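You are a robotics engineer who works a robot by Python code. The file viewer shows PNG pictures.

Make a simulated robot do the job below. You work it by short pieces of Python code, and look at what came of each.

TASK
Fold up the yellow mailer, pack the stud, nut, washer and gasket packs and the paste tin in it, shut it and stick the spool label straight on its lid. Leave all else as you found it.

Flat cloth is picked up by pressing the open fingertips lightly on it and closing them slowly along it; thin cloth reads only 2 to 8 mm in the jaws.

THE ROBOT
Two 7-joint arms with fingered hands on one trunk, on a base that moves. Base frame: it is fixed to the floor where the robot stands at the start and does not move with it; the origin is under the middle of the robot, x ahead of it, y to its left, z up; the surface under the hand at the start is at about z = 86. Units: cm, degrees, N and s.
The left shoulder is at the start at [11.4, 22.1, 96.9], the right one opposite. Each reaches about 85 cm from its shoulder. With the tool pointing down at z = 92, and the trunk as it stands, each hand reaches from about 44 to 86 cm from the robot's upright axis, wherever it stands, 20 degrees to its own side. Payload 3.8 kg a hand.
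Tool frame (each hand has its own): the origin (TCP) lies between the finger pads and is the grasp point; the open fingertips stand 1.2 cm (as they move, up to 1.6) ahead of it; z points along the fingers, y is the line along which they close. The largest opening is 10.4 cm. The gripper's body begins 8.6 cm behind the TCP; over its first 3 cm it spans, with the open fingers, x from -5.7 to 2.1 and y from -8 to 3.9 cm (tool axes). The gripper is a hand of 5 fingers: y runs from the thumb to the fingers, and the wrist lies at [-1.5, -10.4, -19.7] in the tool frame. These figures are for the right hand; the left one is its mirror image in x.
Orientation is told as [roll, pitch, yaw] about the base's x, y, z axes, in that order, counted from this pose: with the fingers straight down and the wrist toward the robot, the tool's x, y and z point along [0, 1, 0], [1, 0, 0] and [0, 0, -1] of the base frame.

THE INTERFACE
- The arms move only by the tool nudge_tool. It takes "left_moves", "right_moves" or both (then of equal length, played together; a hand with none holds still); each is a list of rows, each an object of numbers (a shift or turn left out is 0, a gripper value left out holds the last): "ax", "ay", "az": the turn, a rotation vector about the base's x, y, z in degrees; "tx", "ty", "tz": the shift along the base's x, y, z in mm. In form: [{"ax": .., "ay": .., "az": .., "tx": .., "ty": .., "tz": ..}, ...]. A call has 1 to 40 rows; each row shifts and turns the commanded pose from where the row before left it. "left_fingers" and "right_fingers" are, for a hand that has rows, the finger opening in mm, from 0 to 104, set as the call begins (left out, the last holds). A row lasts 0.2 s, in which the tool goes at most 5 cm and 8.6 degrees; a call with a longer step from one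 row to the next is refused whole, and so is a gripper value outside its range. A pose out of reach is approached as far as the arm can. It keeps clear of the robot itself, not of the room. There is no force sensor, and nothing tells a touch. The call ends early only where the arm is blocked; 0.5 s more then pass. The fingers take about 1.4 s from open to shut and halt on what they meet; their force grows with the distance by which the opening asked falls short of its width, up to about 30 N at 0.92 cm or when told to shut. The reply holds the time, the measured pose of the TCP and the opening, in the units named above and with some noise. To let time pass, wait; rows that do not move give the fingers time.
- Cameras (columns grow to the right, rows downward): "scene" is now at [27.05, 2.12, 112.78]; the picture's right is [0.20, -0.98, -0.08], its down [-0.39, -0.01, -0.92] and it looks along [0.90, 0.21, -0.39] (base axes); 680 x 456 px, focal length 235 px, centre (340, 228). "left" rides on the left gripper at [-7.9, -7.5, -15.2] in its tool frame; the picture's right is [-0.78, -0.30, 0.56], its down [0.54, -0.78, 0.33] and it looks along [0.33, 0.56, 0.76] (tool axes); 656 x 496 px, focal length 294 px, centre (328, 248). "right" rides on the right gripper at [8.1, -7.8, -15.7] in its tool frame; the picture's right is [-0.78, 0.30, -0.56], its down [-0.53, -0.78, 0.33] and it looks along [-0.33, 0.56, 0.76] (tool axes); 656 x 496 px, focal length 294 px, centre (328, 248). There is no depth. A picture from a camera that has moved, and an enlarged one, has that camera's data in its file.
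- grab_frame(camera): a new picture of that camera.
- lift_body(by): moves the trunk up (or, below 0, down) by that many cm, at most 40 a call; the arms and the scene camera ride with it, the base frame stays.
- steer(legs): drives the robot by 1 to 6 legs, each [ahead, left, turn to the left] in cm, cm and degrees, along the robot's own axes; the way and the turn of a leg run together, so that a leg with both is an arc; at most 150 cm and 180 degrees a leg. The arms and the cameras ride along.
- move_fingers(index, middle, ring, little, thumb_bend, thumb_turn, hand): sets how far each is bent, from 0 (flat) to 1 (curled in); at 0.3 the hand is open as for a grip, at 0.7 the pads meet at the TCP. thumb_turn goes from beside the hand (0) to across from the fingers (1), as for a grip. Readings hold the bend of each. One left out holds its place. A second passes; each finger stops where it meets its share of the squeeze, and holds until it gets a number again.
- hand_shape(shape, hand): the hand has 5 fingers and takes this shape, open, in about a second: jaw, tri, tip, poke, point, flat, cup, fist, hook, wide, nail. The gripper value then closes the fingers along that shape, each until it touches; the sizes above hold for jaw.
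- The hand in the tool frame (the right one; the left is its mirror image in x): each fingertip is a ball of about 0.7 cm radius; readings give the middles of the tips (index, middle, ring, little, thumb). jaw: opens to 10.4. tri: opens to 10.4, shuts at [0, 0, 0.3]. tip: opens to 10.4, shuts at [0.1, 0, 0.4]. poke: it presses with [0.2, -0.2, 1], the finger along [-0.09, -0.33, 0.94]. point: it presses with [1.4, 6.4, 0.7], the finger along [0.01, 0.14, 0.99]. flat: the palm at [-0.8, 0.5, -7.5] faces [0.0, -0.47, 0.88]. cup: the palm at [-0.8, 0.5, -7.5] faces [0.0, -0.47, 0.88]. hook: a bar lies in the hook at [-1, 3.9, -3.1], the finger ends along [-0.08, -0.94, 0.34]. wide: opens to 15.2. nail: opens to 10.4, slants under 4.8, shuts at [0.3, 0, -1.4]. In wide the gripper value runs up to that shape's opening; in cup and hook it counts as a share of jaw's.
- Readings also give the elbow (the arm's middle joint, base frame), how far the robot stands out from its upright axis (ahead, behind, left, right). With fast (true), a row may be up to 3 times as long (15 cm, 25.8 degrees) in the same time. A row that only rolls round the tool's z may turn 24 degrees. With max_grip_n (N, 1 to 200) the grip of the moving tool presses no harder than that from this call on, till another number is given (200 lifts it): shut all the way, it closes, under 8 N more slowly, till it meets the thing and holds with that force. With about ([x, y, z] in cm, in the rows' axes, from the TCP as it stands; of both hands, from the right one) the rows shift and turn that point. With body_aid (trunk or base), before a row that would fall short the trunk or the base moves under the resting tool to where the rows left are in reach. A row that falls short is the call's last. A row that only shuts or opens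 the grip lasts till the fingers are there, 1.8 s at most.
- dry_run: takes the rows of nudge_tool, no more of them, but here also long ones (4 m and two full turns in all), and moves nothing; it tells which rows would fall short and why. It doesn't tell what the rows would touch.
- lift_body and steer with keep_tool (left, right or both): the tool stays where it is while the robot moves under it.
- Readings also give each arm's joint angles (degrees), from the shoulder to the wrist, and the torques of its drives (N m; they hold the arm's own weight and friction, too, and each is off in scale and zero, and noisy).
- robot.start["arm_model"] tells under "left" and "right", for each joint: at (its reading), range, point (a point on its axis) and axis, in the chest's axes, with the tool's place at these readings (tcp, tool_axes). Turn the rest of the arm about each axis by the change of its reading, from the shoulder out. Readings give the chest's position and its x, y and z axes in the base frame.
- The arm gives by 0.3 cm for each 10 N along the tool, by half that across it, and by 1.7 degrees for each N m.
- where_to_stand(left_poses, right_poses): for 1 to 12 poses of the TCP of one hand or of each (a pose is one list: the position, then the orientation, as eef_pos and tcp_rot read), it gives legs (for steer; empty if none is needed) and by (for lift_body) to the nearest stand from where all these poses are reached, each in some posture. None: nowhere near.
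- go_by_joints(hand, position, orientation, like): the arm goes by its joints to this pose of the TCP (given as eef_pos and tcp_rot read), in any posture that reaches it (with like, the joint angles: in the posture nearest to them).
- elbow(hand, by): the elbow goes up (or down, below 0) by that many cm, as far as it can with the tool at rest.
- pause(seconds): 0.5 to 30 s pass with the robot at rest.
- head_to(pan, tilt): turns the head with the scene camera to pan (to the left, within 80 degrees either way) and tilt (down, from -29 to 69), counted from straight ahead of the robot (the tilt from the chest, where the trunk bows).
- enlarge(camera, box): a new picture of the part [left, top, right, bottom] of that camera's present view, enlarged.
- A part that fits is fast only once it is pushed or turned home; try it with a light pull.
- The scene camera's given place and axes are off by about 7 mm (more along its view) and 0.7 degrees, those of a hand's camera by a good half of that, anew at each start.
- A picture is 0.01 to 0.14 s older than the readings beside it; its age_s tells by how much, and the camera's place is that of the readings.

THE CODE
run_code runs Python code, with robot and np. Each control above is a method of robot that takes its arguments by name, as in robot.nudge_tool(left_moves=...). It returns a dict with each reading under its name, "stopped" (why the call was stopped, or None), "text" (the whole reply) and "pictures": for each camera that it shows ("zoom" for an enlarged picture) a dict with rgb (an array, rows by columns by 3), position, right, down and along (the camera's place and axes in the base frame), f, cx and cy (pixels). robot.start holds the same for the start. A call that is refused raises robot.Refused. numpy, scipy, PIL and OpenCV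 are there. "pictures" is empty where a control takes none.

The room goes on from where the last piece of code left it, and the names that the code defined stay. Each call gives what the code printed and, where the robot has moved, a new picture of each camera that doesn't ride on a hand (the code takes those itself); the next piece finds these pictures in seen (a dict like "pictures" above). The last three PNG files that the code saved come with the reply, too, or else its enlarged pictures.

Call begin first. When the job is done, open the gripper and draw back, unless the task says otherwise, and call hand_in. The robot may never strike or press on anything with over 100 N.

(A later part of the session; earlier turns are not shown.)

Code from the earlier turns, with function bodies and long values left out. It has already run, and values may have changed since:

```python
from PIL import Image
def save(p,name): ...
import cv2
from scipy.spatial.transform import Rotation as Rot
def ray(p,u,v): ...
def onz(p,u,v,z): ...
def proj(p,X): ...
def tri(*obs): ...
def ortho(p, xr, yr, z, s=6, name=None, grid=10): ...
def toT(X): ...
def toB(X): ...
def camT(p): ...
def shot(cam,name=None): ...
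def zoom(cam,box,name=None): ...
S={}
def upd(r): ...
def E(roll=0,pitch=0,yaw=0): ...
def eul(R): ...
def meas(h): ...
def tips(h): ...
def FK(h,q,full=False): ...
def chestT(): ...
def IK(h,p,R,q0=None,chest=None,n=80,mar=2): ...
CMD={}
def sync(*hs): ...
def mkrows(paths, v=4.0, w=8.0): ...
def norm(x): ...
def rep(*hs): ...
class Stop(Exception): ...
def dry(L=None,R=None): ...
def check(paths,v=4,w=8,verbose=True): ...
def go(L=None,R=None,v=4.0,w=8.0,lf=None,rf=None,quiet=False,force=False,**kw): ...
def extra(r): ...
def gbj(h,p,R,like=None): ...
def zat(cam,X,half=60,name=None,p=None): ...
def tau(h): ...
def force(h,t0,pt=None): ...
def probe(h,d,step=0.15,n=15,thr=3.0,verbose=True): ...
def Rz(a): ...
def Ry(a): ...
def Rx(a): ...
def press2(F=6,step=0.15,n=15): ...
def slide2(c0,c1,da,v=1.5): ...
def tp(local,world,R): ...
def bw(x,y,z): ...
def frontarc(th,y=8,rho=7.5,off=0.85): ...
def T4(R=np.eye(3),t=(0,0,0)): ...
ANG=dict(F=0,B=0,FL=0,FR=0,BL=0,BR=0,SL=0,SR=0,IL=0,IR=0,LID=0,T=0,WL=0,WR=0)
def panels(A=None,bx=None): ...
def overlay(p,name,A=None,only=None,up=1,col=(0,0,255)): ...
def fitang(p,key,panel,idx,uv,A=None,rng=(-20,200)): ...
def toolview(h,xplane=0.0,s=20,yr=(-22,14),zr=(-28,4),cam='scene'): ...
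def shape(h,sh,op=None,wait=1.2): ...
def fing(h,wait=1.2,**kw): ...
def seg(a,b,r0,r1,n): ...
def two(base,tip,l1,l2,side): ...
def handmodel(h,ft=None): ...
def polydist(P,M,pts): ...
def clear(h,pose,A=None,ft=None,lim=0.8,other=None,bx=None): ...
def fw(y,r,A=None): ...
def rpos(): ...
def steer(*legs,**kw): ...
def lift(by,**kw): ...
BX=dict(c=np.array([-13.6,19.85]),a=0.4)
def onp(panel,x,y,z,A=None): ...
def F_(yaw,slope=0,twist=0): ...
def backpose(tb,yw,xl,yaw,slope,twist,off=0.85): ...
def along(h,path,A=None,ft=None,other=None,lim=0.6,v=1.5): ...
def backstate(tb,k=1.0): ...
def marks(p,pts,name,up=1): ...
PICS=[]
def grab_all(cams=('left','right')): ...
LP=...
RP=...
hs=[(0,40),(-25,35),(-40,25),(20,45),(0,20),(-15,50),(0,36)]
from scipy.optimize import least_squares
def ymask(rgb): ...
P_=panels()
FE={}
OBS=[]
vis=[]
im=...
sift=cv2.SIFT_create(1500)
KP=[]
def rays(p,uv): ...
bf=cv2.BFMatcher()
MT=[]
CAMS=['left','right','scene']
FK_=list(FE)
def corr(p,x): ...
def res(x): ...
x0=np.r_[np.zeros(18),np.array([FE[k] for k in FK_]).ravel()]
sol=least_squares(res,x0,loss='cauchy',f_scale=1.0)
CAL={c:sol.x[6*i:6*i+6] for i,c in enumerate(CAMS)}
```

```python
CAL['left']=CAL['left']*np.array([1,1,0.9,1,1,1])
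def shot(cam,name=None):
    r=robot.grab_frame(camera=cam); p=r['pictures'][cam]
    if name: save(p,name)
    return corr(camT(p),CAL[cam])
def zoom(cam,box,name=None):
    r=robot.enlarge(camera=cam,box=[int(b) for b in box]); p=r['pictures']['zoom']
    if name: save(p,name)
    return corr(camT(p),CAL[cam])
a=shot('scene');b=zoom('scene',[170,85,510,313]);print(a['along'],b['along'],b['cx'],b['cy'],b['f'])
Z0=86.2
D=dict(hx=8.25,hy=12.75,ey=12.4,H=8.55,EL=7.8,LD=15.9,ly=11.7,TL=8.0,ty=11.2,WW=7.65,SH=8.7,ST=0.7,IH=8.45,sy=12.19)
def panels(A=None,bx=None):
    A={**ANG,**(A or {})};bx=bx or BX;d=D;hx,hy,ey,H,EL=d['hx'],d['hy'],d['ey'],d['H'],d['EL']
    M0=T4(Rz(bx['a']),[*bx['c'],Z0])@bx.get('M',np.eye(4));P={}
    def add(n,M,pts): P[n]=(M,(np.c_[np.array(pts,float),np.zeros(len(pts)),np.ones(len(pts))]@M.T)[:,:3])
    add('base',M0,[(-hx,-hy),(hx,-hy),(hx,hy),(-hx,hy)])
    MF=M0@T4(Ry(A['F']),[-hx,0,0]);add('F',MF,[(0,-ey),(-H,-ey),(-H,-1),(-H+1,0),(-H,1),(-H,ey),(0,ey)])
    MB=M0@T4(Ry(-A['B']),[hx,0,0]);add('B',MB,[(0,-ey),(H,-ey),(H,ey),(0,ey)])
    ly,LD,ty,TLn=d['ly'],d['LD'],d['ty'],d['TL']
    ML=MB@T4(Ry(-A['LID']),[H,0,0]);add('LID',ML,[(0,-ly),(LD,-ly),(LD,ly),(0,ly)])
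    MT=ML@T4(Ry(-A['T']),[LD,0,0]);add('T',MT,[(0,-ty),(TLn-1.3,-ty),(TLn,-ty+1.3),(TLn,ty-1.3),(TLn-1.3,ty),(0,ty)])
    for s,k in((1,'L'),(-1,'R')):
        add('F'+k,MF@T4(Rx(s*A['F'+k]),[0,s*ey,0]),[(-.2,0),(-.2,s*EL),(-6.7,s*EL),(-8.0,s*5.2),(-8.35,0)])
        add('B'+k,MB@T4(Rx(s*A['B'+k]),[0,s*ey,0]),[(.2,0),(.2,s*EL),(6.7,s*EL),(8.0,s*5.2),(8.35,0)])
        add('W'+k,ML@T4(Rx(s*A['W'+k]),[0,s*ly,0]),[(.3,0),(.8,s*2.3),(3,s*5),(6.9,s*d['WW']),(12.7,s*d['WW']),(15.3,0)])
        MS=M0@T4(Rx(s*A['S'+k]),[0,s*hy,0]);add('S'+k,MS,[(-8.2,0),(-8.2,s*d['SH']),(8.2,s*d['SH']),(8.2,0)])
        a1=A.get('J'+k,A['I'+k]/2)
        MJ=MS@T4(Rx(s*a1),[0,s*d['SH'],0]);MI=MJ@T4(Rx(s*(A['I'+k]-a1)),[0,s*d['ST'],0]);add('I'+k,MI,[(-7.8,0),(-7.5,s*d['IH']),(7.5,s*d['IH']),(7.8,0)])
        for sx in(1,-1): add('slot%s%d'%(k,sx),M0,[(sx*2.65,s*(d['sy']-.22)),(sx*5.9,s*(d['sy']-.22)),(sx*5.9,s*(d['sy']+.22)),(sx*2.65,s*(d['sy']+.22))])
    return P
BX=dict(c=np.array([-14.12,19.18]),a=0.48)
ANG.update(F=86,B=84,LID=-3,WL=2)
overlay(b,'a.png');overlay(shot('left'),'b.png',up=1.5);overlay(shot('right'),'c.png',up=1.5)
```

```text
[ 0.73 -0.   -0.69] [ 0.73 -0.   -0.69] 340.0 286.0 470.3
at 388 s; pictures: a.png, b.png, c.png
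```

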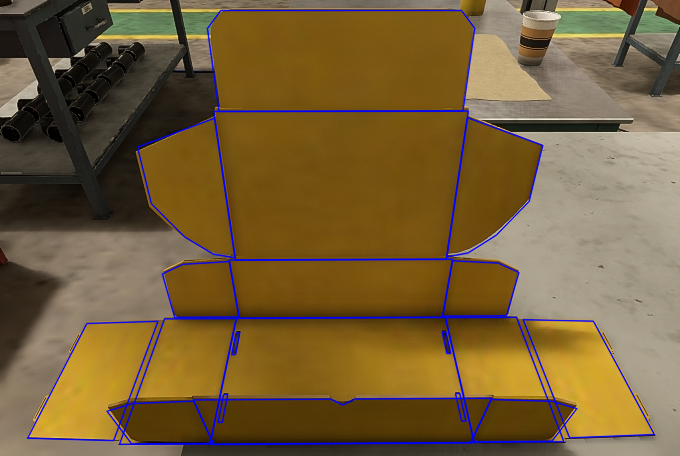

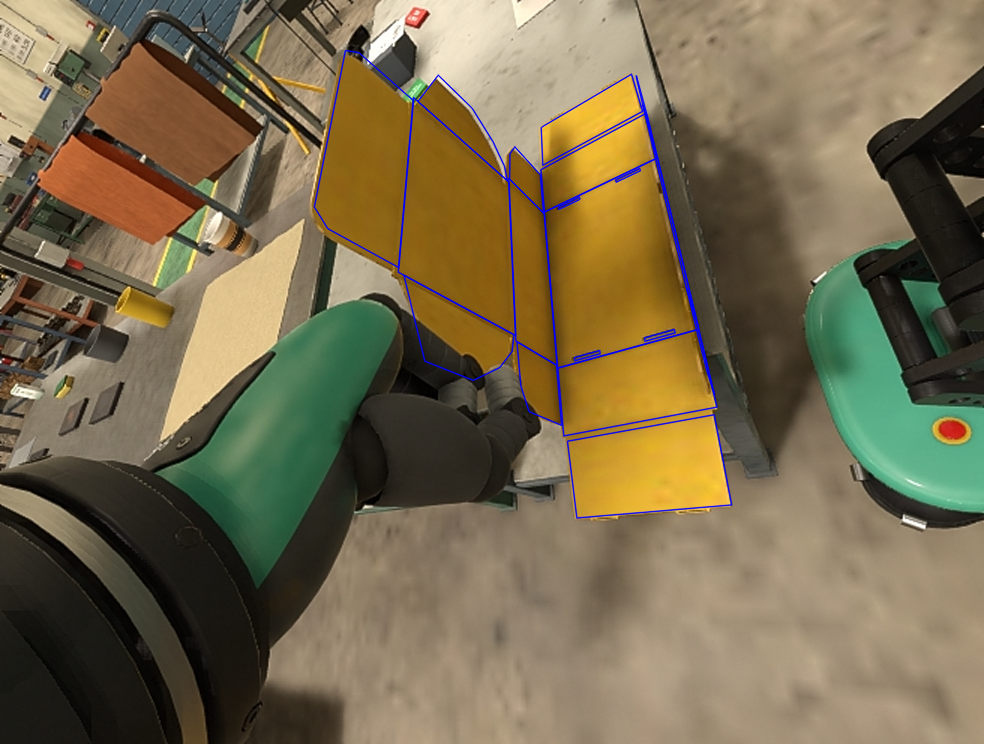

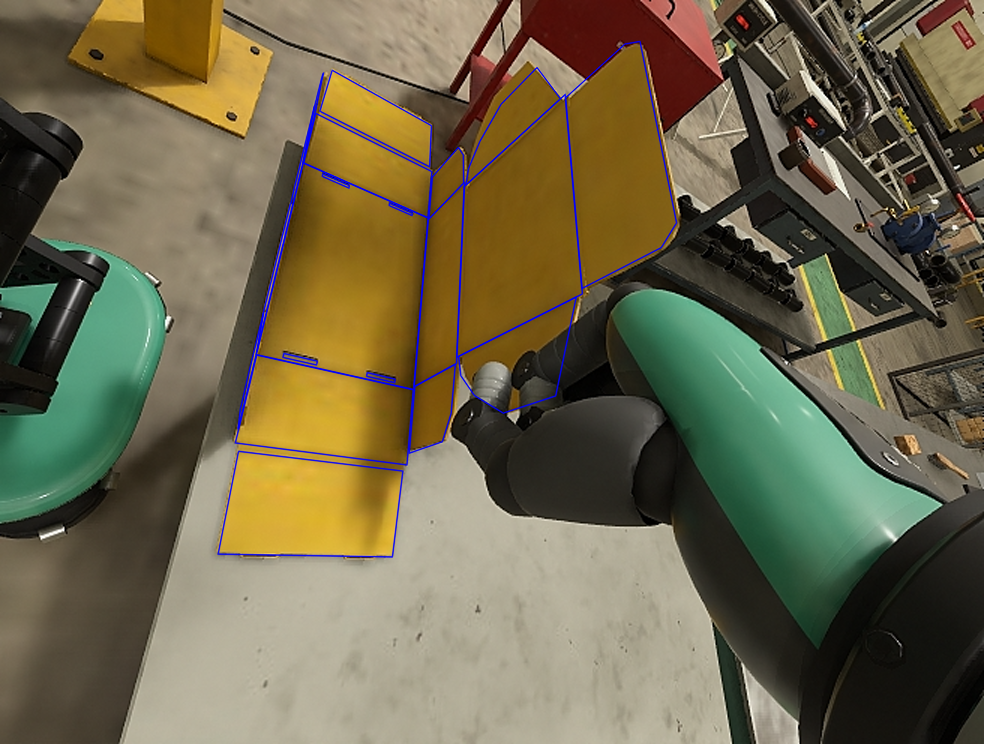

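```python
ANG.update(F=87.5)
import inspect
TE=dict(front=-25.0,left=34.9)
def clear(h,pose,A=None,ft=None,lim=0.8,other=None,bx=None):
    nm,C,r=handmodel(h,ft);P=pose[0]+C@pose[1].T;out={}
    Dd={k:polydist(P,M,pts)-r for k,(M,pts) in panels(A,bx).items() if not k.startswith('slot')}
    Dd['table']=np.linalg.norm(np.maximum(np.c_[TE['front']-P[:,0],P[:,1]-TE['left'],P[:,2]-86.05],0),axis=1)-r
    if other is not None:
        o='left' if h=='right' else 'right';n2,C2,r2=handmodel(o,other[2] if len(other)>2 else None);P2=other[0]+C2@other[1].T
        Dd['other']=(np.linalg.norm(P[:,None]-P2[None],axis=2)-r2).min(1)-r-1.5
    for k,d in Dd.items():
        for g in set(nm[d<lim]): out[k+':'+g]=round(float(d[nm==g].min()),1)
    return dict(sorted(out.items(),key=lambda t:t[1]))
go(L=([-16,50,106],E(0,0,-60)),R=([-16,-2,106],E(0,0,70)),quiet=True)
shape('right','jaw',104);shape('left','point');fing('left',index=0,thumb_bend=0,thumb_turn=0,wait=2.0);FLL=np.array(S['left_fingertips'])
JAWR=np.array(S['right_fingertips']);print(FLL[0],JAWR[0])
def earpose(h,ear,ang,yaw,slope,tw=0,r=6.2,zh=3.5,off=0.85,ft=None):
    s=1 if ear[1]=='L' else -1;sx=-1 if ear[0]=='F' else 1
    ft=np.array(S[h+'_fingertips']) if ft is None else ft
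    P=onp(ear,sx*zh,s*r,-off,{ear:ang});return tp(ft[0],P,F_(-s*yaw+BX['a'],slope,-s*tw))
hold=tp([0,0,0.4],bw(-1.8,-4,87.0),E(0,0,88))
print(clear('right',hold))
PF=[(0,70,48),(25,72,48),(50,76,45),(75,80,42),(100,85,40),(119,90,38)]
PB=[(0,98,28),(25,98,28),(50,98,28),(75,98,28),(100,98,28),(119,98,28)]
for ear,PP in(('FL',PF),('BL',PB)):
    q=None
    for a,yw,sl in PP:
        ps=earpose('left',ear,a,yw,sl);q,e=IK('left',*ps,q);print(ear,a,q.round(0),round(e,2),clear('left',ps,{ear:a,**({'FL':85} if ear=='BL' else {})},other=hold))
```

```text
[-1.16  9.57 -2.55] [0.58 5.77 0.33]
{'base:midT': -0.0, 'base:idxT': 0.0, 'base:thT': 0.1, 'base:ringT': 0.3, 'table:midT': 0.3, 'table:idxT': 0.3, 'table:thT': 0.4, 'table:ringT': 0.6}
FL 0 [ 52.  96. -58. 131. 103. -55. -41.] 0.04 {'FL:idxT': -0.0, 'FL:idx': 0.0}
FL 25 [ 53.  89. -56. 124. 102. -60. -42.] 0.0 {'FL:idxT': -0.0, 'FL:idx': 0.2}
FL 50 [ 54.  81. -55. 117. 103. -63. -47.] 0.0 {'FL:idxT': -0.0, 'FL:idx': 0.3}
FL 75 [ 55.  74. -55. 112. 103. -65. -51.] 0.0 {'FL:idxT': 0.0, 'FL:idx': 0.4}
FL 100 [ 56.  67. -55. 108. 103. -68. -54.] 0.0 {'FL:idxT': 0.0, 'FL:idx': 0.5}
FL 119 [ 57.  63. -56. 105. 104. -69. -58.] 0.0 {'FL:idxT': -0.0, 'FL:idx': 0.5}
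BL 0 [ 72.  36. -56.  40. 111. -93. -99.] 0.0 {'BL:idxT': 0.0, 'BL:idx': 0.0}
BL 25 [ 66.  44. -54.  56. 113. -90. -93.] 0.0 {'BL:idxT': 0.0, 'BL:idx': 0.3}
BL 50 [ 62.  49. -54.  67. 114. -86. -88.] 0.01 {'BL:idxT': 0.0, 'BL:idx': 0.5}
BL 75 [ 60.  51. -53.  75. 114. -83. -84.] 0.0 {'BL:idxT': -0.0, 'BL:idx': 0.6}
BL 100 [ 60.  50. -54.  79. 113. -80. -81.] 0.0 {'BL:idxT': -0.0, 'BL:idx': 0.6}
BL 119 [ 60.  48. -55.  79. 112. -79. -79.] 0.05 {'BL:idxT': 0.0, 'BL:idx': 0.5}
at 399 s; pictures: scene
```

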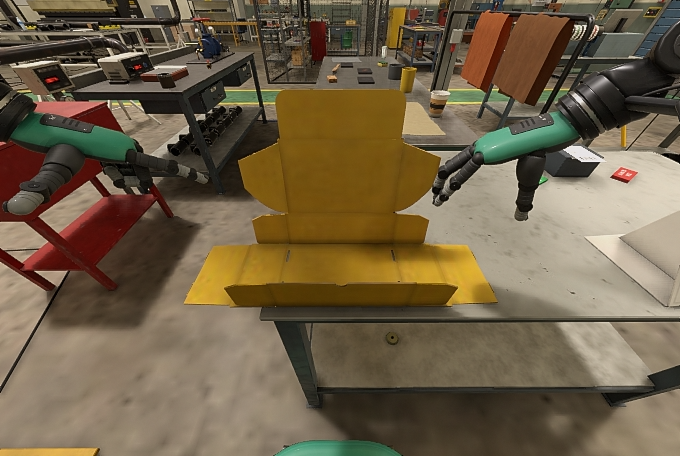

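```python
def mv(h,path,A=None,lim=0.3,ignore=(),v=3,w=8,chk=True,**kw):
    path=norm(path);o='left' if h=='right' else 'right'
    if chk:
        n,wst=along(h,path,A,other=CMD[o],lim=lim)
        wst={k:x for k,x in wst.items() if not any(g in k for g in ignore)}
        if wst: print('CLEARANCE',n,wst);raise Stop()
    kw.setdefault('quiet',True)
    return go(**{h[0].upper():path},v=v,w=w,**kw)
def dohold(h,pose,F=13,up=12):
    mv(h,[(pose[0]+[0,0,up],pose[1]),(pose[0]+[0,0,0.7],pose[1])])
    ok=probe(h,[0,0,-1],0.25,12,F,verbose=False);print('hold',ok,tips(h)[[0,1,4],2])
dohold('right',hold)
p0=earpose('left','FL',0,70,48,off=2.3)
mv('left',[(p0[0]+[0,2,9],p0[1]),p0])
t0=tau('left')
for a,yw,sl in PF[:3]:
    go(L=earpose('left','FL',a,yw,sl),v=1,w=5,quiet=True);print(a,force('left',t0,tips('left')[0]).round(1))
overlay(zoom('scene',[170,170,510,398]),'a.png',dict(FL=a));overlay(shot('right'),'b.png',dict(FL=a))
```

```text
hold True [87.1  87.09 87.05]
0 [ 0.4 -1.1 -2.3]
25 [-0.9 -0.8 -4. ]
50 [-6.   1.4 -4.5]
at 415 s; pictures: scene, a.png, b.png
```

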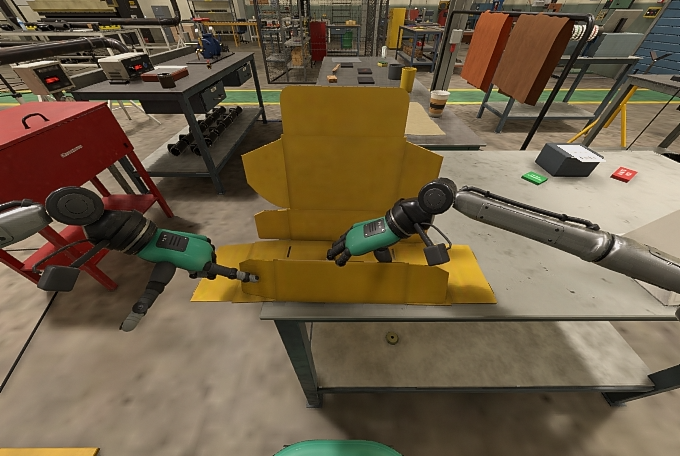

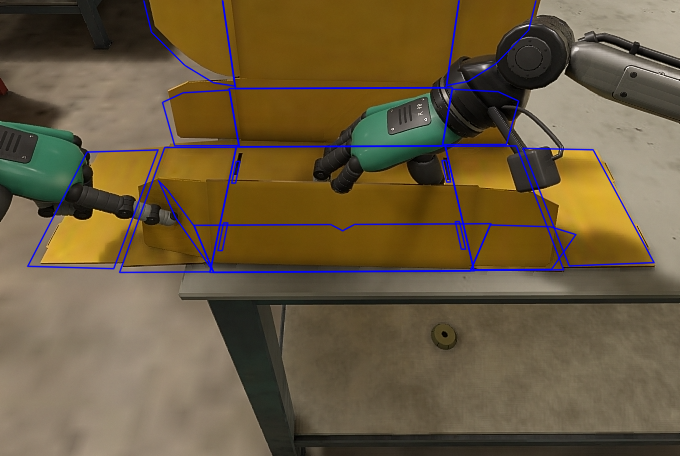

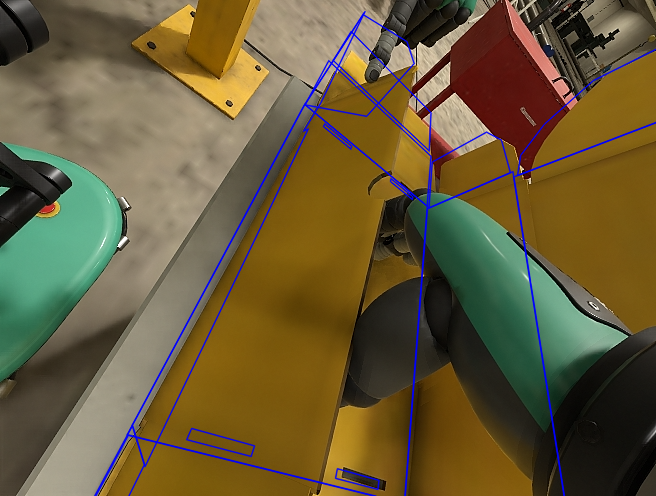

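```python
zoom('scene',[190,230,310,320],'c.png')
go(L=[earpose('left','FL',25,72,48),earpose('left','FL',0,70,48),p0],v=1,w=5,quiet=True)
overlay(zoom('scene',[170,170,510,398]),'a.png');overlay(shot('right'),'b.png')
```

```text
at 420 s; pictures: scene, c.png, a.png, b.png
```

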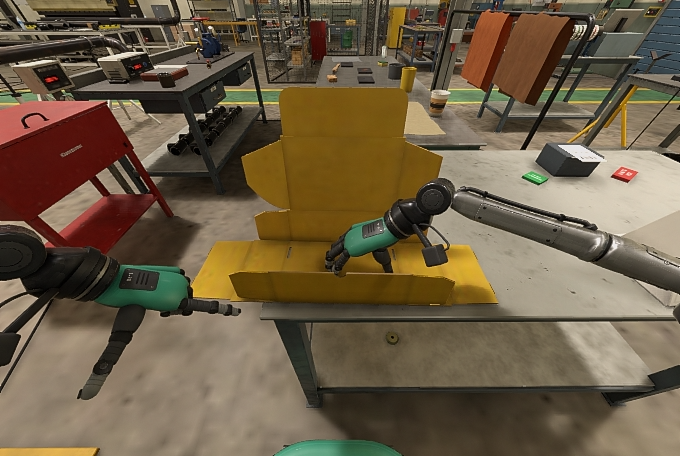

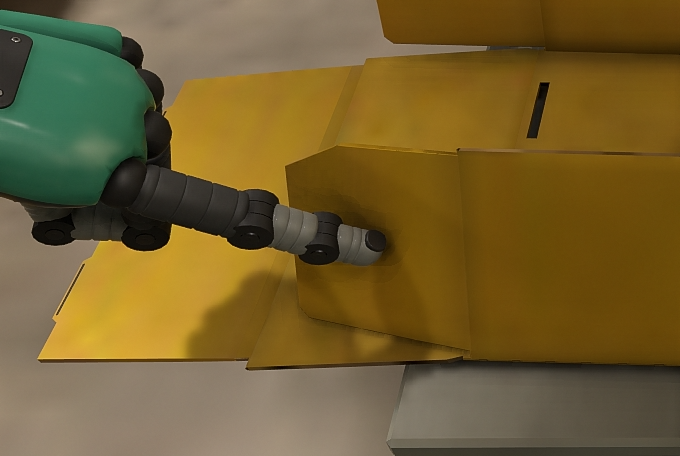

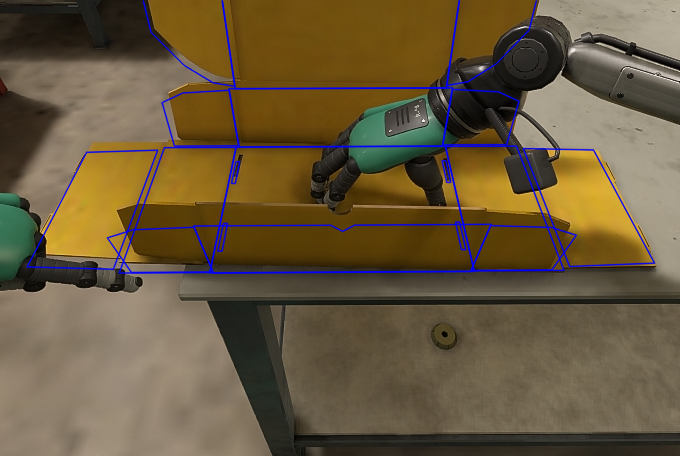

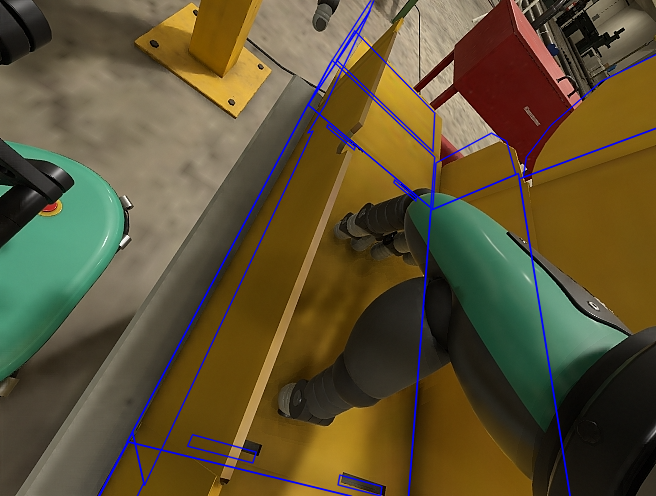

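```python
def robot_spheres():
    Cs=[];Rs=[]
    for h in('left','right'):
        nm,C,r=handmodel(h);p,R=meas(h);Cs.append(p+C@R.T);Rs.append(r+0.4)
        w=p+R@np.array([1.5 if h=='left' else -1.5,-10.4,-19.7]);e=toT(S[h+'_elbow'])
        Cs.append(np.linspace(w,e,16));Rs.append(np.linspace(3,6,16))
    return np.vstack(Cs),np.concatenate(Rs)
def snap(cams=('scene','left','right'),half=170):
    out=[];sp=robot_spheres()
    for c in cams:
        p=shot(c)
        if c=='scene': p=zat('scene',bw(0,0,92),half,None,p)
        p['sp']=sp;p['cam']=c;out.append(p)
    return out
def edge_samples(A=None,bx=None):
    P=panels(A,bx);X=[];Tn=[];ids=[]
    for n,(M,pts) in P.items():
        if n=='base': continue
        m=len(pts)
        for j in range(m):
            if j==m-1 and not n.startswith('slot'): continue
            if n in('F','B','LID') and j in(0,m-2): continue
            if n in('B','LID','SL','SR') and j==1: continue
            if n.startswith('slot') and j in(1,3): continue
            a,b=pts[j],pts[(j+1)%m];L=np.linalg.norm(b-a);k=max(2,int(round(L/(0.5 if n.startswith('slot') else 0.9)+1e-3)))
            for t in (np.arange(k)+.5)/k: X.append(a+(b-a)*t);Tn.append((b-a)/L);ids.append(n)
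    return np.array(X),np.array(Tn),np.array(ids),P
def visible(p,X,ids,P):
    o=p['position'];d=X-o;L=np.linalg.norm(d,axis=1);u=d/L[:,None];ok=(d@p['along'])>2
    uv=proj(p,X);Hh,W=p['rgb'].shape[:2];ok&=(uv[:,0]>8)&(uv[:,0]<W-8)&(uv[:,1]>8)&(uv[:,1]<Hh-8)
    for n,(M,pts) in P.items():
        if n.startswith('slot'): continue
        nn=M[:3,2];den=u@nn;t=((pts[0]-o)@nn)/np.where(abs(den)<1e-6,1e-6,den)
        hit=(t>0)&(t<L-0.6)&(ids!=n)
        if hit.any(): ok[hit]&=polydist(o+u[hit]*t[hit,None],M,pts)>-0.1
    C,r=p['sp'];keep=np.linalg.norm(C-o,axis=1)>r+1.2;C=C[keep]-o;r=r[keep];t=u@C.T
    ok&=~(((C*C).sum(1)[None]-t*t<r*r)&(t>0)&(t<L[:,None]+1)).any(1)
    return ok
def fit(pics,keys,ws=(16,10,6,4),verbose=True):
    from scipy.ndimage import map_coordinates
    def state(x):
        A={};bx=dict(BX);bx['c']=BX['c'].copy()
        for k,v in zip(keys,x):
            if k=='x':bx['c'][0]=v
            elif k=='y':bx['c'][1]=v
            elif k=='a':bx['a']=v
            else:A[k]=v
        return A,bx
    x=np.array([BX['c'][0] if k=='x' else BX['c'][1] if k=='y' else BX['a'] if k=='a' else ANG[k] for k in keys],float);xi=x.copy()
    labs=[cv2.GaussianBlur(cv2.cvtColor(p['rgb'],cv2.COLOR_RGB2LAB).astype(np.float32),(0,0),0.9) for p in pics]
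    for w in ws:
        X,Tn,ids,P=edge_samples(*state(x));M_=[]
        for p,lab in zip(pics,labs):
            ii=np.where(visible(p,X,ids,P))[0]
            if not len(ii): continue
            uv=proj(p,X[ii]);t=proj(p,X[ii]+0.05*Tn[ii])-uv;t/=np.linalg.norm(t,axis=1)[:,None];n=np.c_[-t[:,1],t[:,0]]
            s=np.arange(-w,w+.1,0.5);q=uv[:,None]+s[None,:,None]*n[:,None]
            val=np.stack([sum(map_coordinates(lab[...,c],[q[...,1]+t[:,None,1]*e,q[...,0]+t[:,None,0]*e],order=1,mode='nearest') for e in(-1.5,0,1.5))/3 for c in range(3)],-1)
            g=np.linalg.norm((val[:,2:]-val[:,:-2])*[.7,1,1],axis=2);g2=np.minimum(g,14+0.1*g)*np.exp(-.5*(s[1:-1]/(w*.9))**2)
            j=g2.argmax(1);ok=g[np.arange(len(j)),j]>2.5
            M_.append((p,ii[ok],(uv+s[1:-1][j][:,None]*n)[ok],n[ok]))
        def rs(x):
            X=edge_samples(*state(x))[0]
            return np.concatenate([((proj(p,X[ii])-u)*n).sum(1) for p,ii,u,n in M_]+[(x-xi)*0.02])
        x=least_squares(rs,x,loss='cauchy',f_scale=max(1.2,w/5),max_nfev=12).x
    A,bx=state(x);ANG.update({k:round(float(v),1) for k,v in A.items()});BX.update(bx)
    if verbose: print('fit',BX['c'],round(BX['a'],2),{k:ANG[k] for k in A},'res',np.median(abs(rs(x))).round(2))
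def show(pics,names=('a.png','b.png','c.png'),**kw):
    for p,n in zip(pics,names): overlay(p,n,**kw)
ANG.update(F=100,SL=-5);BX['a']=-1
mv('left',([-14,50,104],F_(-70,40)))
pics=snap();fit(pics,['x','y','a','F','B','LID','SL','IL','FL']);show(pics)
```

```text
CLEARANCE 14 {'FL:idxT': (0.1, 3)}
Traceback (most recent call last):
  File "code63", line 72, in <module>
    mv('left',([-14,50,104],F_(-70,40)))
    ~~^^^^^^^^^^^^^^^^^^^^^^^^^^^^^^^^^^
  File "code61", line 7, in mv
    if wst: print('CLEARANCE',n,wst);raise Stop()
                                     ^^^^^^^^^^^^
Stop
at 420 s; pictures: none, as the robot has not moved
```

```python
mv('left',[(CMD['left'][0]+[0,3,8],None),([-20,50,104],F_(-70,40))])
pics=snap();fit(pics,['x','y','a','F','B','LID','SL','IL','FL']);show(pics)
```

```text
fit [-13.71  19.16] -1.08 {'F': 97.0, 'B': 81.8, 'LID': -2.0, 'SL': 2.0, 'IL': -2.3, 'FL': 5.0} res 0.52
at 425 s; pictures: scene, a.png, b.png, c.png
```

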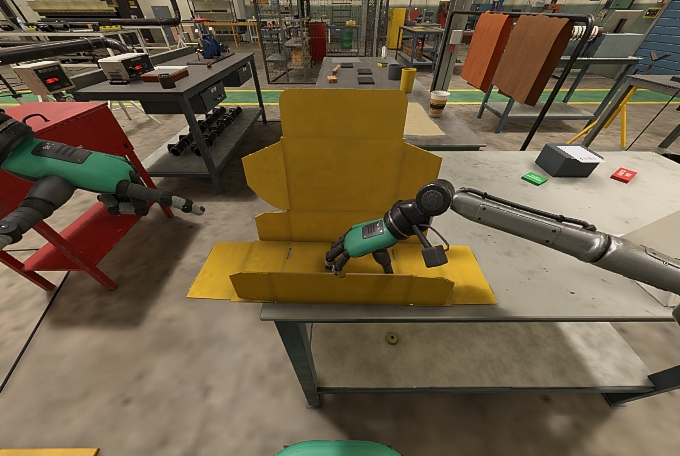

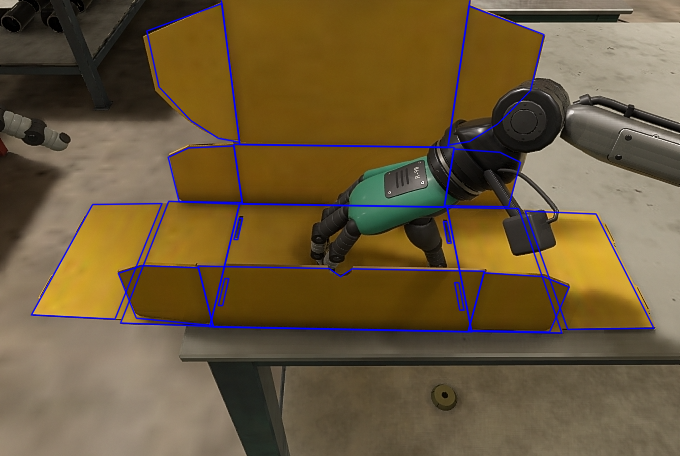

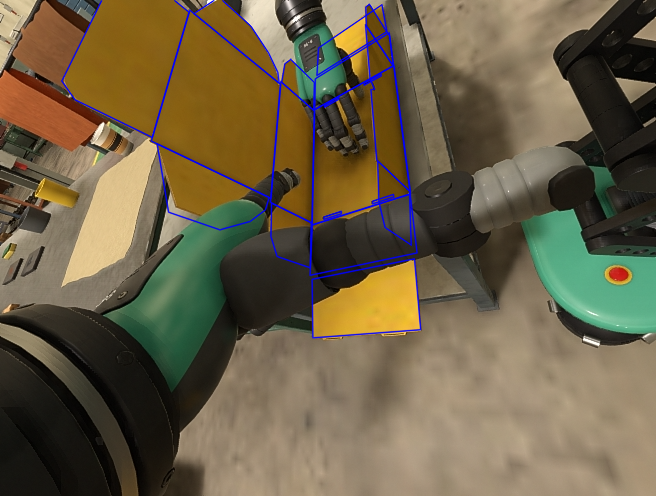

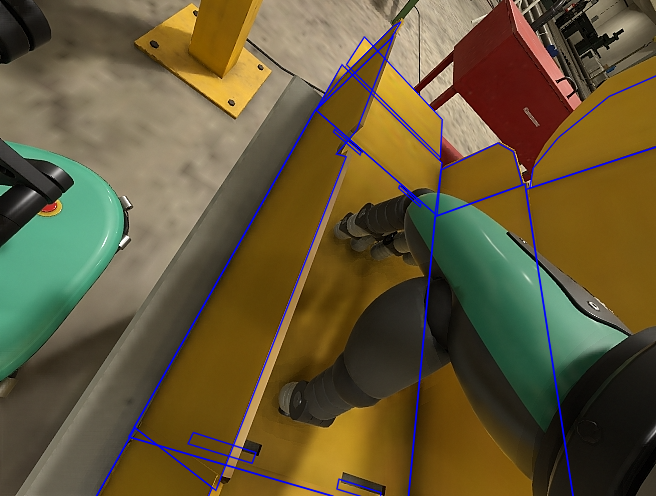

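```python
for w_ in(10,30,30):
    upd(robot.pause(seconds=w_));pics=snap();fit(pics,['x','y','a','F','B','LID','SL','IL','FL'],ws=(6,4))
```

```text
fit [-13.71  19.11] -1.05 {'F': 96.8, 'B': 82.3, 'LID': -2.7, 'SL': 2.0, 'IL': -2.2, 'FL': 5.0} res 0.52
fit [-13.73  19.11] -1.06 {'F': 96.9, 'B': 82.0, 'LID': -2.3, 'SL': 1.9, 'IL': -1.9, 'FL': 4.9} res 0.51
fit [-13.75  19.12] -1.1 {'F': 96.7, 'B': 81.8, 'LID': -2.1, 'SL': 2.3, 'IL': -2.6, 'FL': 5.1} res 0.51
at 498 s; pictures: scene, 636_zoom.png, 641_zoom.png, 646_zoom.png
```

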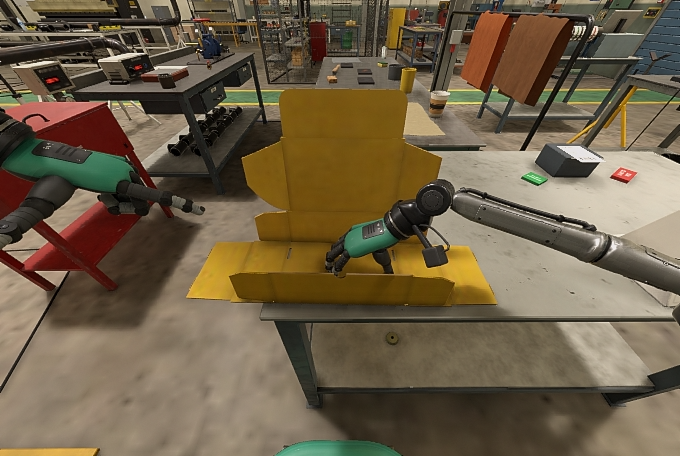

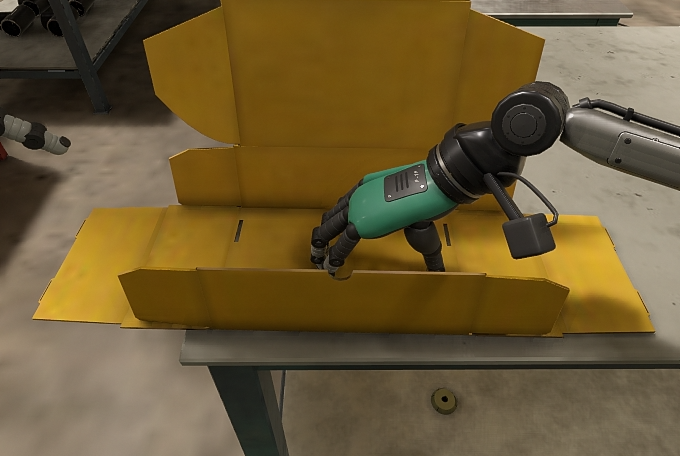

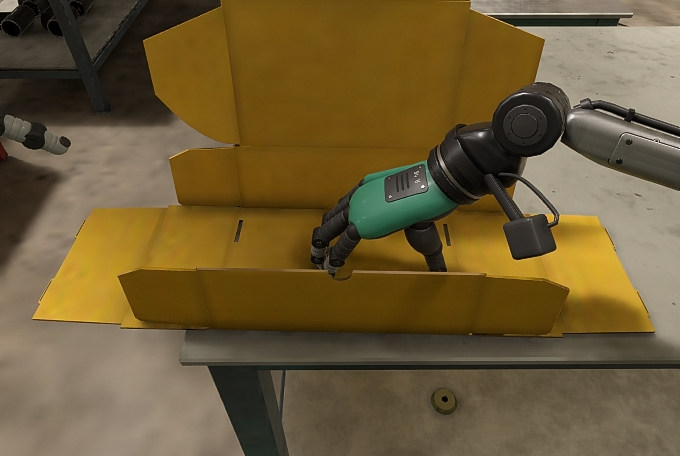

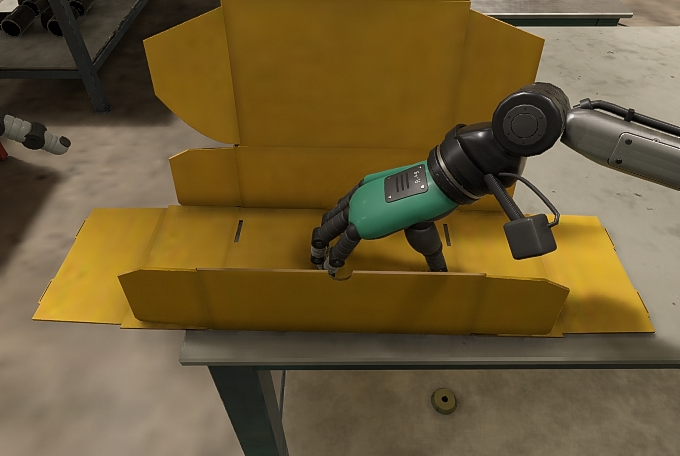

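```python
Rp=F_(-90,55)
pa=tp(FLL[0],onp('F',-7.2,9.5,2.0),Rp)
mv('left',[(pa[0]+[0,0,6],Rp),pa])
for f in(90,83,77):
    ps=tp(FLL[0],onp('F',-7.2,9.5,0.85,dict(F=f)),Rp);go(L=ps,v=1,quiet=True)
ANG['F']=77;pics=snap();fit(pics,['x','y','a','F'])
go(L=[pa,(pa[0]+[0,4,5],Rp)],v=1.5,quiet=True)
ANG['F']=86;pics=snap();fit(pics,['x','y','a','F','FL','SL','IL']);show(pics)
```

```text
fit [-13.74  19.17] -1.01 {'F': 74.9} res 0.92
fit [-13.78  19.09] -0.97 {'F': 85.5, 'FL': 5.7, 'SL': 2.9, 'IL': -3.6} res 0.53
at 508 s; pictures: scene, a.png, b.png, c.png
```

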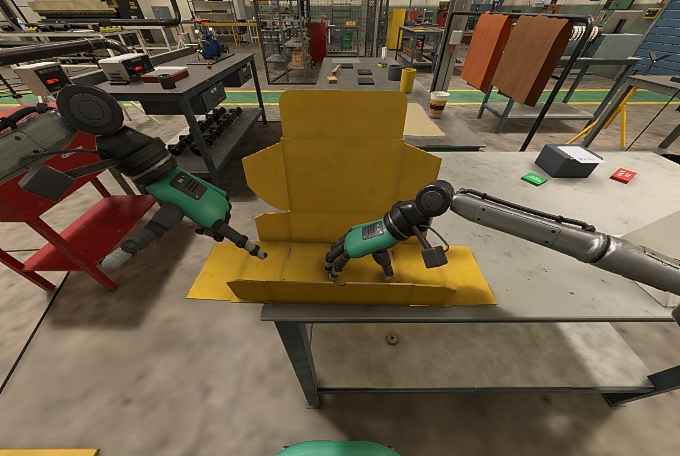

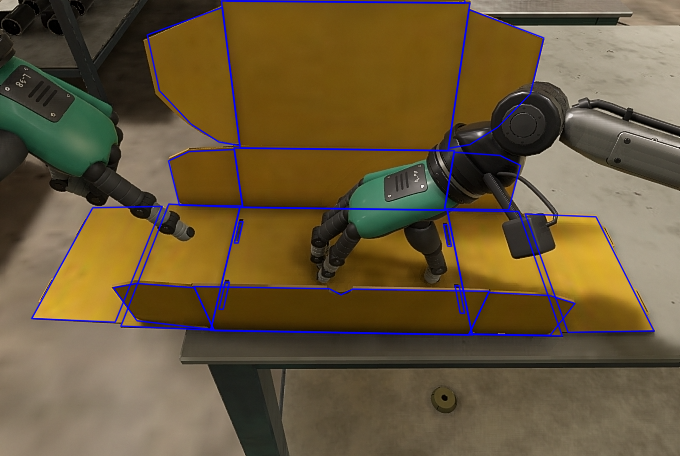

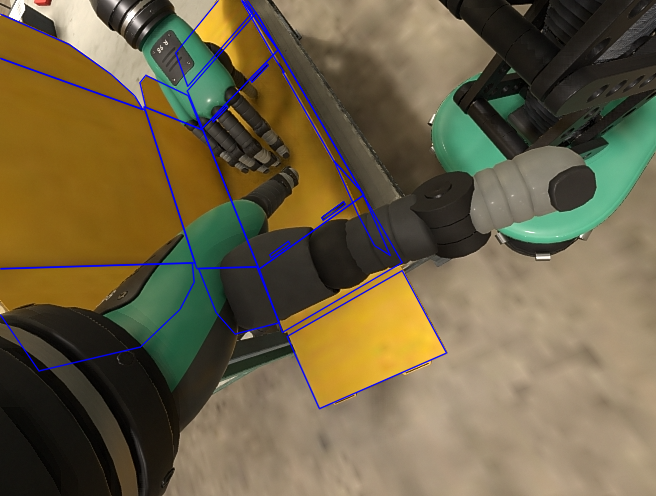

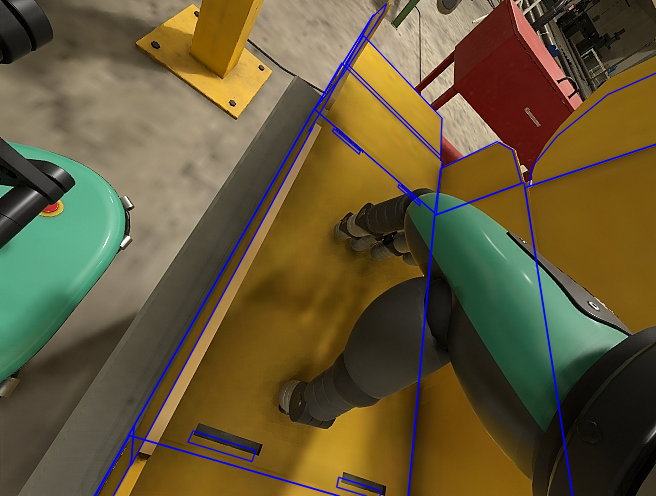

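```python
go(R=(CMD['right'][0]+[0,0,2.5],None),v=1.5,quiet=True)
mv('left',[(CMD['left'][0]+[-2,8,2],F_(-70,48))])
for xx in(-5.6,-6.0,-6.4):
    hold=tp([0,0,0.4],bw(xx,-1.5,87.0),E(0,0,89+BX['a']));print(xx,{k:v for k,v in clear('right',hold).items() if k[0]=='F'})
hold=tp([0,0,0.4],bw(-6.2,-1.5,87.0),E(0,0,89+BX['a']))
go(R=(hold[0]+[0,0,1.0],hold[1]),v=1.2,quiet=True)
print(probe('right',[0,0,-1],0.25,12,17,verbose=False),tips('right')[[0,1,4]])
PF=[(5,70,48),(20,72,48),(35,74,48),(50,76,45),(75,80,42),(100,85,40),(119,90,40)]
for a,yw,sl in PF: print(a,clear('left',earpose('left','FL',a,yw,sl,zh=1.7),{'FL':a},other=hold,lim=0.5))
p0=earpose('left','FL',0,70,48,off=2.0,zh=1.7)
mv('left',[(p0[0]+[0,2,9],p0[1]),p0])
pics=snap();fit(pics,['x','y','a','F','FL'])
for a,yw,sl in PF[:3]:
    go(L=earpose('left','FL',a,yw,sl,zh=1.7),v=1,w=5,quiet=True)
ANG['FL']=a;pics=snap();fit(pics,['x','y','a','F','FL','SL']);show(pics)
```

```text
-5.6 {}
-6.0 {}
-6.4 {'F:th': 0.4, 'F:idxT': 0.6, 'F:idx': 0.6}
True [[-20.23  23.55  87.17]
 [-18.56  23.48  87.08]
 [-20.06  11.74  87.07]]
5 {'FL:idxT': -0.0, 'FL:idx': 0.1}
20 {'FL:idxT': -0.0, 'FL:idx': 0.2}
35 {'FL:idxT': -0.0, 'FL:idx': 0.3}
50 {'FL:idxT': -0.0, 'FL:idx': 0.4}
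75 {'FL:idxT': -0.0}
100 {'FL:idxT': -0.0}
119 {'FL:idxT': -0.0}
fit [-13.81  19.19] -0.8 {'F': 87.0, 'FL': 4.4} res 0.96
fit [-13.74  19.31] -0.96 {'F': 87.4, 'FL': 34.7, 'SL': 2.4} res 0.65
at 525 s; pictures: scene, a.png, b.png, c.png
```

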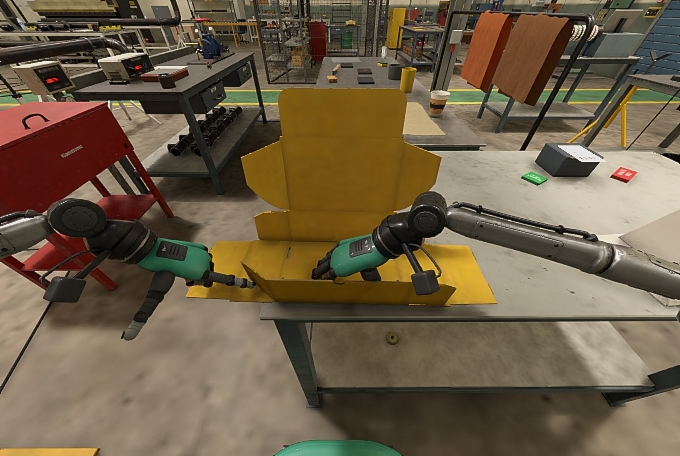

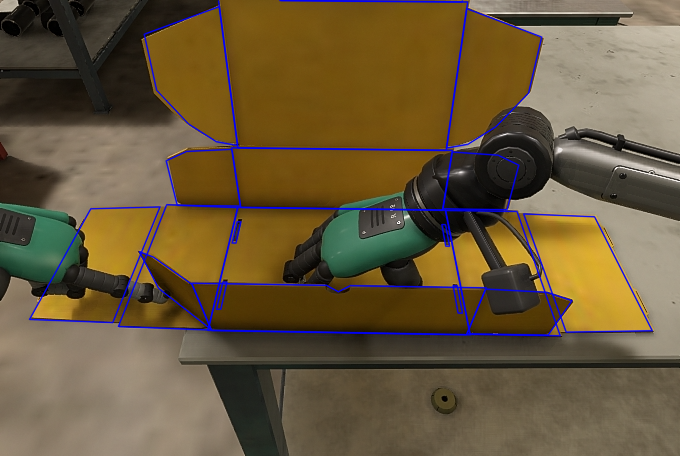

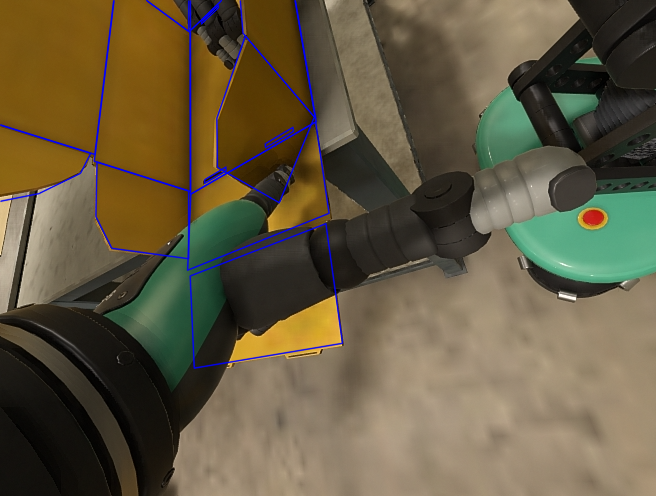

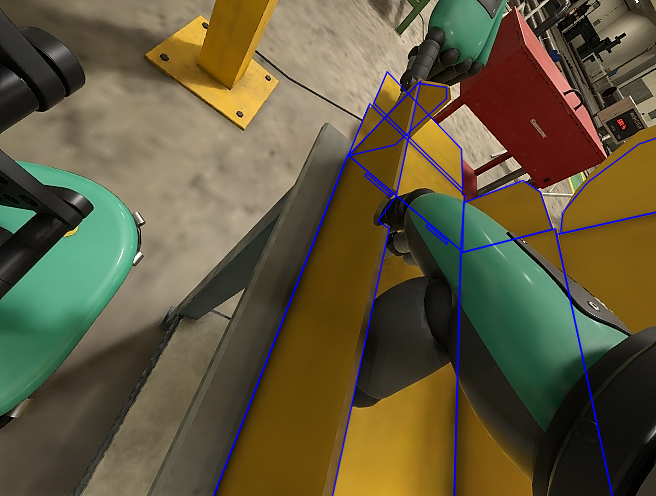

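```python
for a,yw,sl in PF[3:]:
    go(L=earpose('left','FL',a,yw,sl,zh=1.7),v=1,w=5,quiet=True)
ANG['FL']=a;pics=snap();fit(pics,['x','y','a','F','FL']);show(pics[:1],['c.png'])
go(L=[earpose('left','FL',100,85,40,zh=1.9),earpose('left','FL',75,85,40,zh=2.0,off=1.5)],v=1,w=5,quiet=True)
go(L=(CMD['left'][0]+[0,6,3],None),v=2,quiet=True)
ANG['FL']=85;pics=snap();fit(pics,['x','y','a','F','FL']);show(pics[:2])
```

```text
fit [-13.73  19.24] -1.14 {'F': 87.0, 'FL': 125.4} res 0.54
fit [-13.69  19.29] -1.06 {'F': 86.6, 'FL': 93.3} res 0.56
at 537 s; pictures: scene, c.png, a.png, b.png
```

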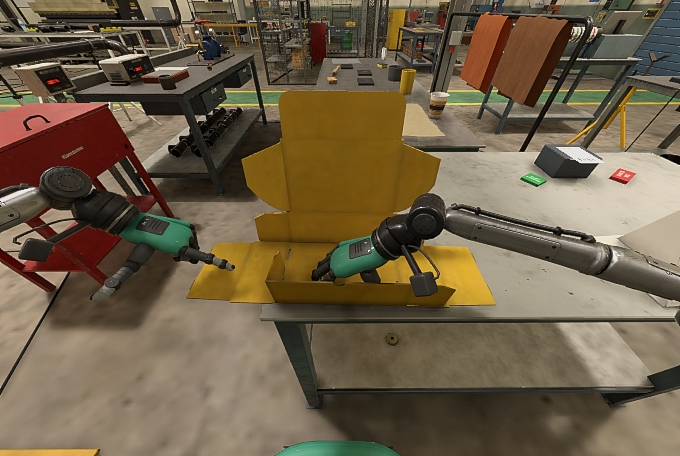

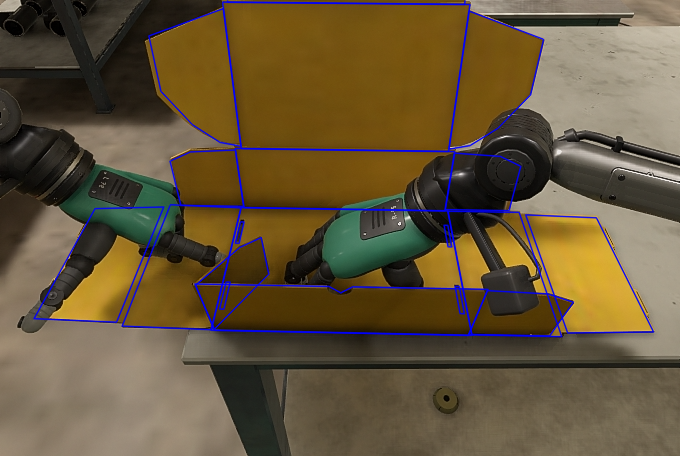

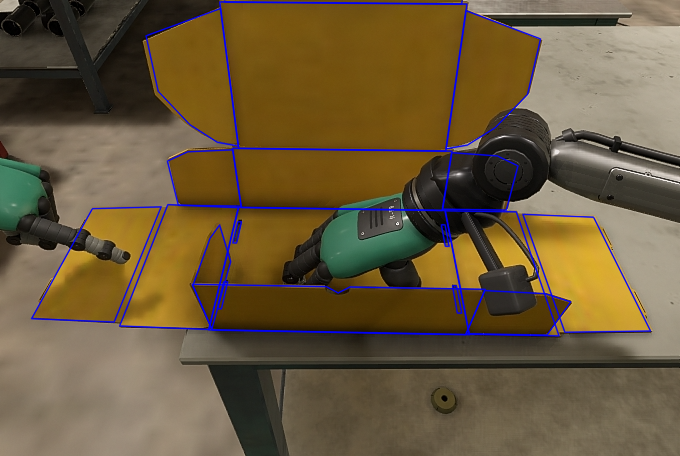

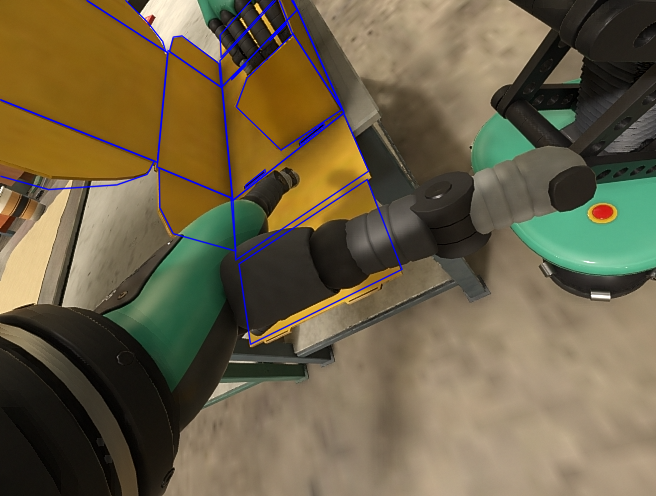

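```python
go(R=(CMD['right'][0]+[0.3,0,2.5],None),v=1.5,quiet=True)
for xx in(2.6,3.0,3.4,3.8):
    hold=tp([0,0,0.4],bw(xx,-1.5,87.0),E(0,0,89+BX['a']));print(xx,{k:v for k,v in clear('right',hold,dict(B=87,LID=-2)).items() if k[0] in'BLW'})
hold=tp([0,0,0.4],bw(3.0,-1.5,87.0),E(0,0,89+BX['a']))
mv('right',[(hold[0]+[0,0,1.5],hold[1]),(hold[0]+[0,0,0.8],hold[1])],v=1.5,ignore=('base','table'))
print(probe('right',[0,0,-1],0.25,12,17,verbose=False),tips('right')[[0,1,4]])
PB=[(0,98,32),(15,98,32),(30,98,32),(50,98,32),(75,98,32),(95,98,32),(112,98,32)]
for a,yw,sl in PB: print(a,clear('left',earpose('left','BL',a,yw,sl,zh=1.7),{'BL':a},other=hold,lim=0.5))
p0=earpose('left','BL',0,98,32,off=2.0,zh=1.9)
mv('left',[(p0[0]+[-1,7,5],p0[1]),(p0[0]+[0,5,1],p0[1]),p0])
pics=snap();fit(pics,['x','y','a','F','FL','B','LID','BL','SL']);show(pics[:2])
zat('left',bw(8.2,18,86.5),60,'c.png');
```

```text
2.6 {'LID:wrist': -0.2, 'WR:wrist': -0.2, 'B:litT': 0.5, 'LID:palm': 0.5, 'B:lit': 0.6, 'LID:lit': 0.6}
3.0 {'LID:wrist': -0.6, 'WR:wrist': -0.6, 'B:litT': 0.1, 'LID:palm': 0.1, 'B:lit': 0.2, 'LID:lit': 0.2, 'B:palm': 0.6}
3.4 {'LID:wrist': -1.0, 'WR:wrist': -1.0, 'B:litT': -0.3, 'LID:palm': -0.3, 'B:lit': -0.2, 'LID:lit': -0.2, 'B:palm': 0.4}
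3.8 {'LID:wrist': -1.4, 'WR:wrist': -1.4, 'LID:palm': -0.7, 'B:litT': -0.6, 'B:lit': -0.6, 'LID:lit': -0.6, 'B:palm': 0.2, 'B:ringT': 0.8}
True [[-11.03  23.58  87.13]
 [ -9.34  23.5   87.07]
 [-10.84  11.82  86.93]]
0 {'BL:idx': -0.1, 'BL:idxT': -0.0}
15 {'BL:idxT': 0.0, 'BL:idx': 0.2}
30 {'BL:idxT': 0.0, 'BL:idx': 0.3}
50 {'BL:idxT': -0.0}
75 {'BL:idxT': 0.0}
95 {'BL:idxT': 0.0}
112 {'BL:idxT': 0.0}
DRY: left hand would fall short: row 6, 7 (row 6: the arm is stretched; short by 1.2 cm and 0.0 degrees; another posture of the arm reaches the last pose; with body_aid the robot looks for a place from which the rows are in reach)
left fingertips at the last pose, as now bent (base frame): [[57.5, 106.2, 87.7], [60.3, 116.7, 89.6], [61.8, 116.9, 90.2], [63.0, 116.8, 90.6], [48.9, 121.7, 92.4]]
Traceback (most recent call last):
  File "code69", line 11, in <module>
    mv('left',[(p0[0]+[-1,7,5],p0[1]),(p0[0]+[0,5,1],p0[1]),p0])
    ~~^^^^^^^^^^^^^^^^^^^^^^^^^^^^^^^^^^^^^^^^^^^^^^^^^^^^^^^^^^
  File "code61", line 9, in mv
    return go(**{h[0].upper():path},v=v,w=w,**kw)
  File "code13", line 27, in go
    print('DRY:',d['text']);raise Stop()
                            ^^^^^^^^^^^^
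Stop
at 546 s; pictures: scene
```

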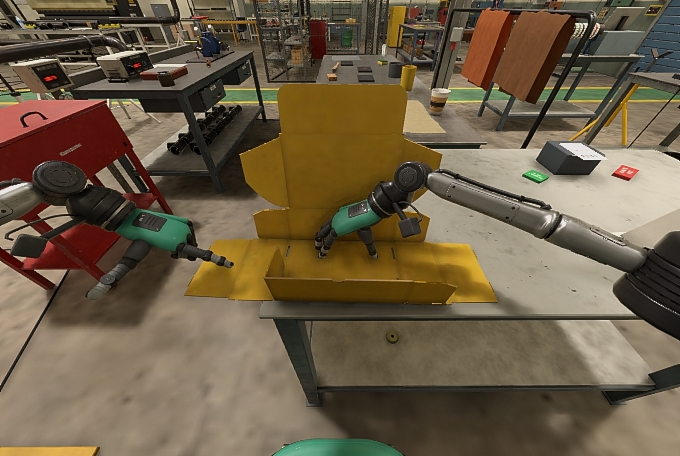

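```python
pics=snap();fit(pics,['x','y','a','F','FL','B','LID','BL','SL','WR'])
PB=[(0,91,35),(15,92,35),(30,93,35),(50,95,35),(75,95,35),(95,95,35),(112,95,35)]
p0=earpose('left','BL',0,91,35,off=1.9,zh=1.9)
mv('left',[(p0[0]+[-4,4.5,2],p0[1]),(p0[0]+[-0.3,3.3,0.5],p0[1]),p0])
pics=snap();fit(pics,['x','y','a','F','FL','B','LID','BL','SL']);show(pics[:2])
zat('left',bw(8.2,18,86.5),60,'c.png');
```

```text
fit [-13.66  19.36] -1.22 {'F': 86.3, 'FL': 93.6, 'B': 82.2, 'LID': 6.1, 'BL': 0.1, 'SL': 2.3, 'WR': -9.6} res 0.88
fit [-13.65  19.42] -1.28 {'F': 85.6, 'FL': 94.6, 'B': 82.4, 'LID': 3.1, 'BL': 0.3, 'SL': 1.8} res 0.61
at 551 s; pictures: scene, a.png, b.png, c.png
```

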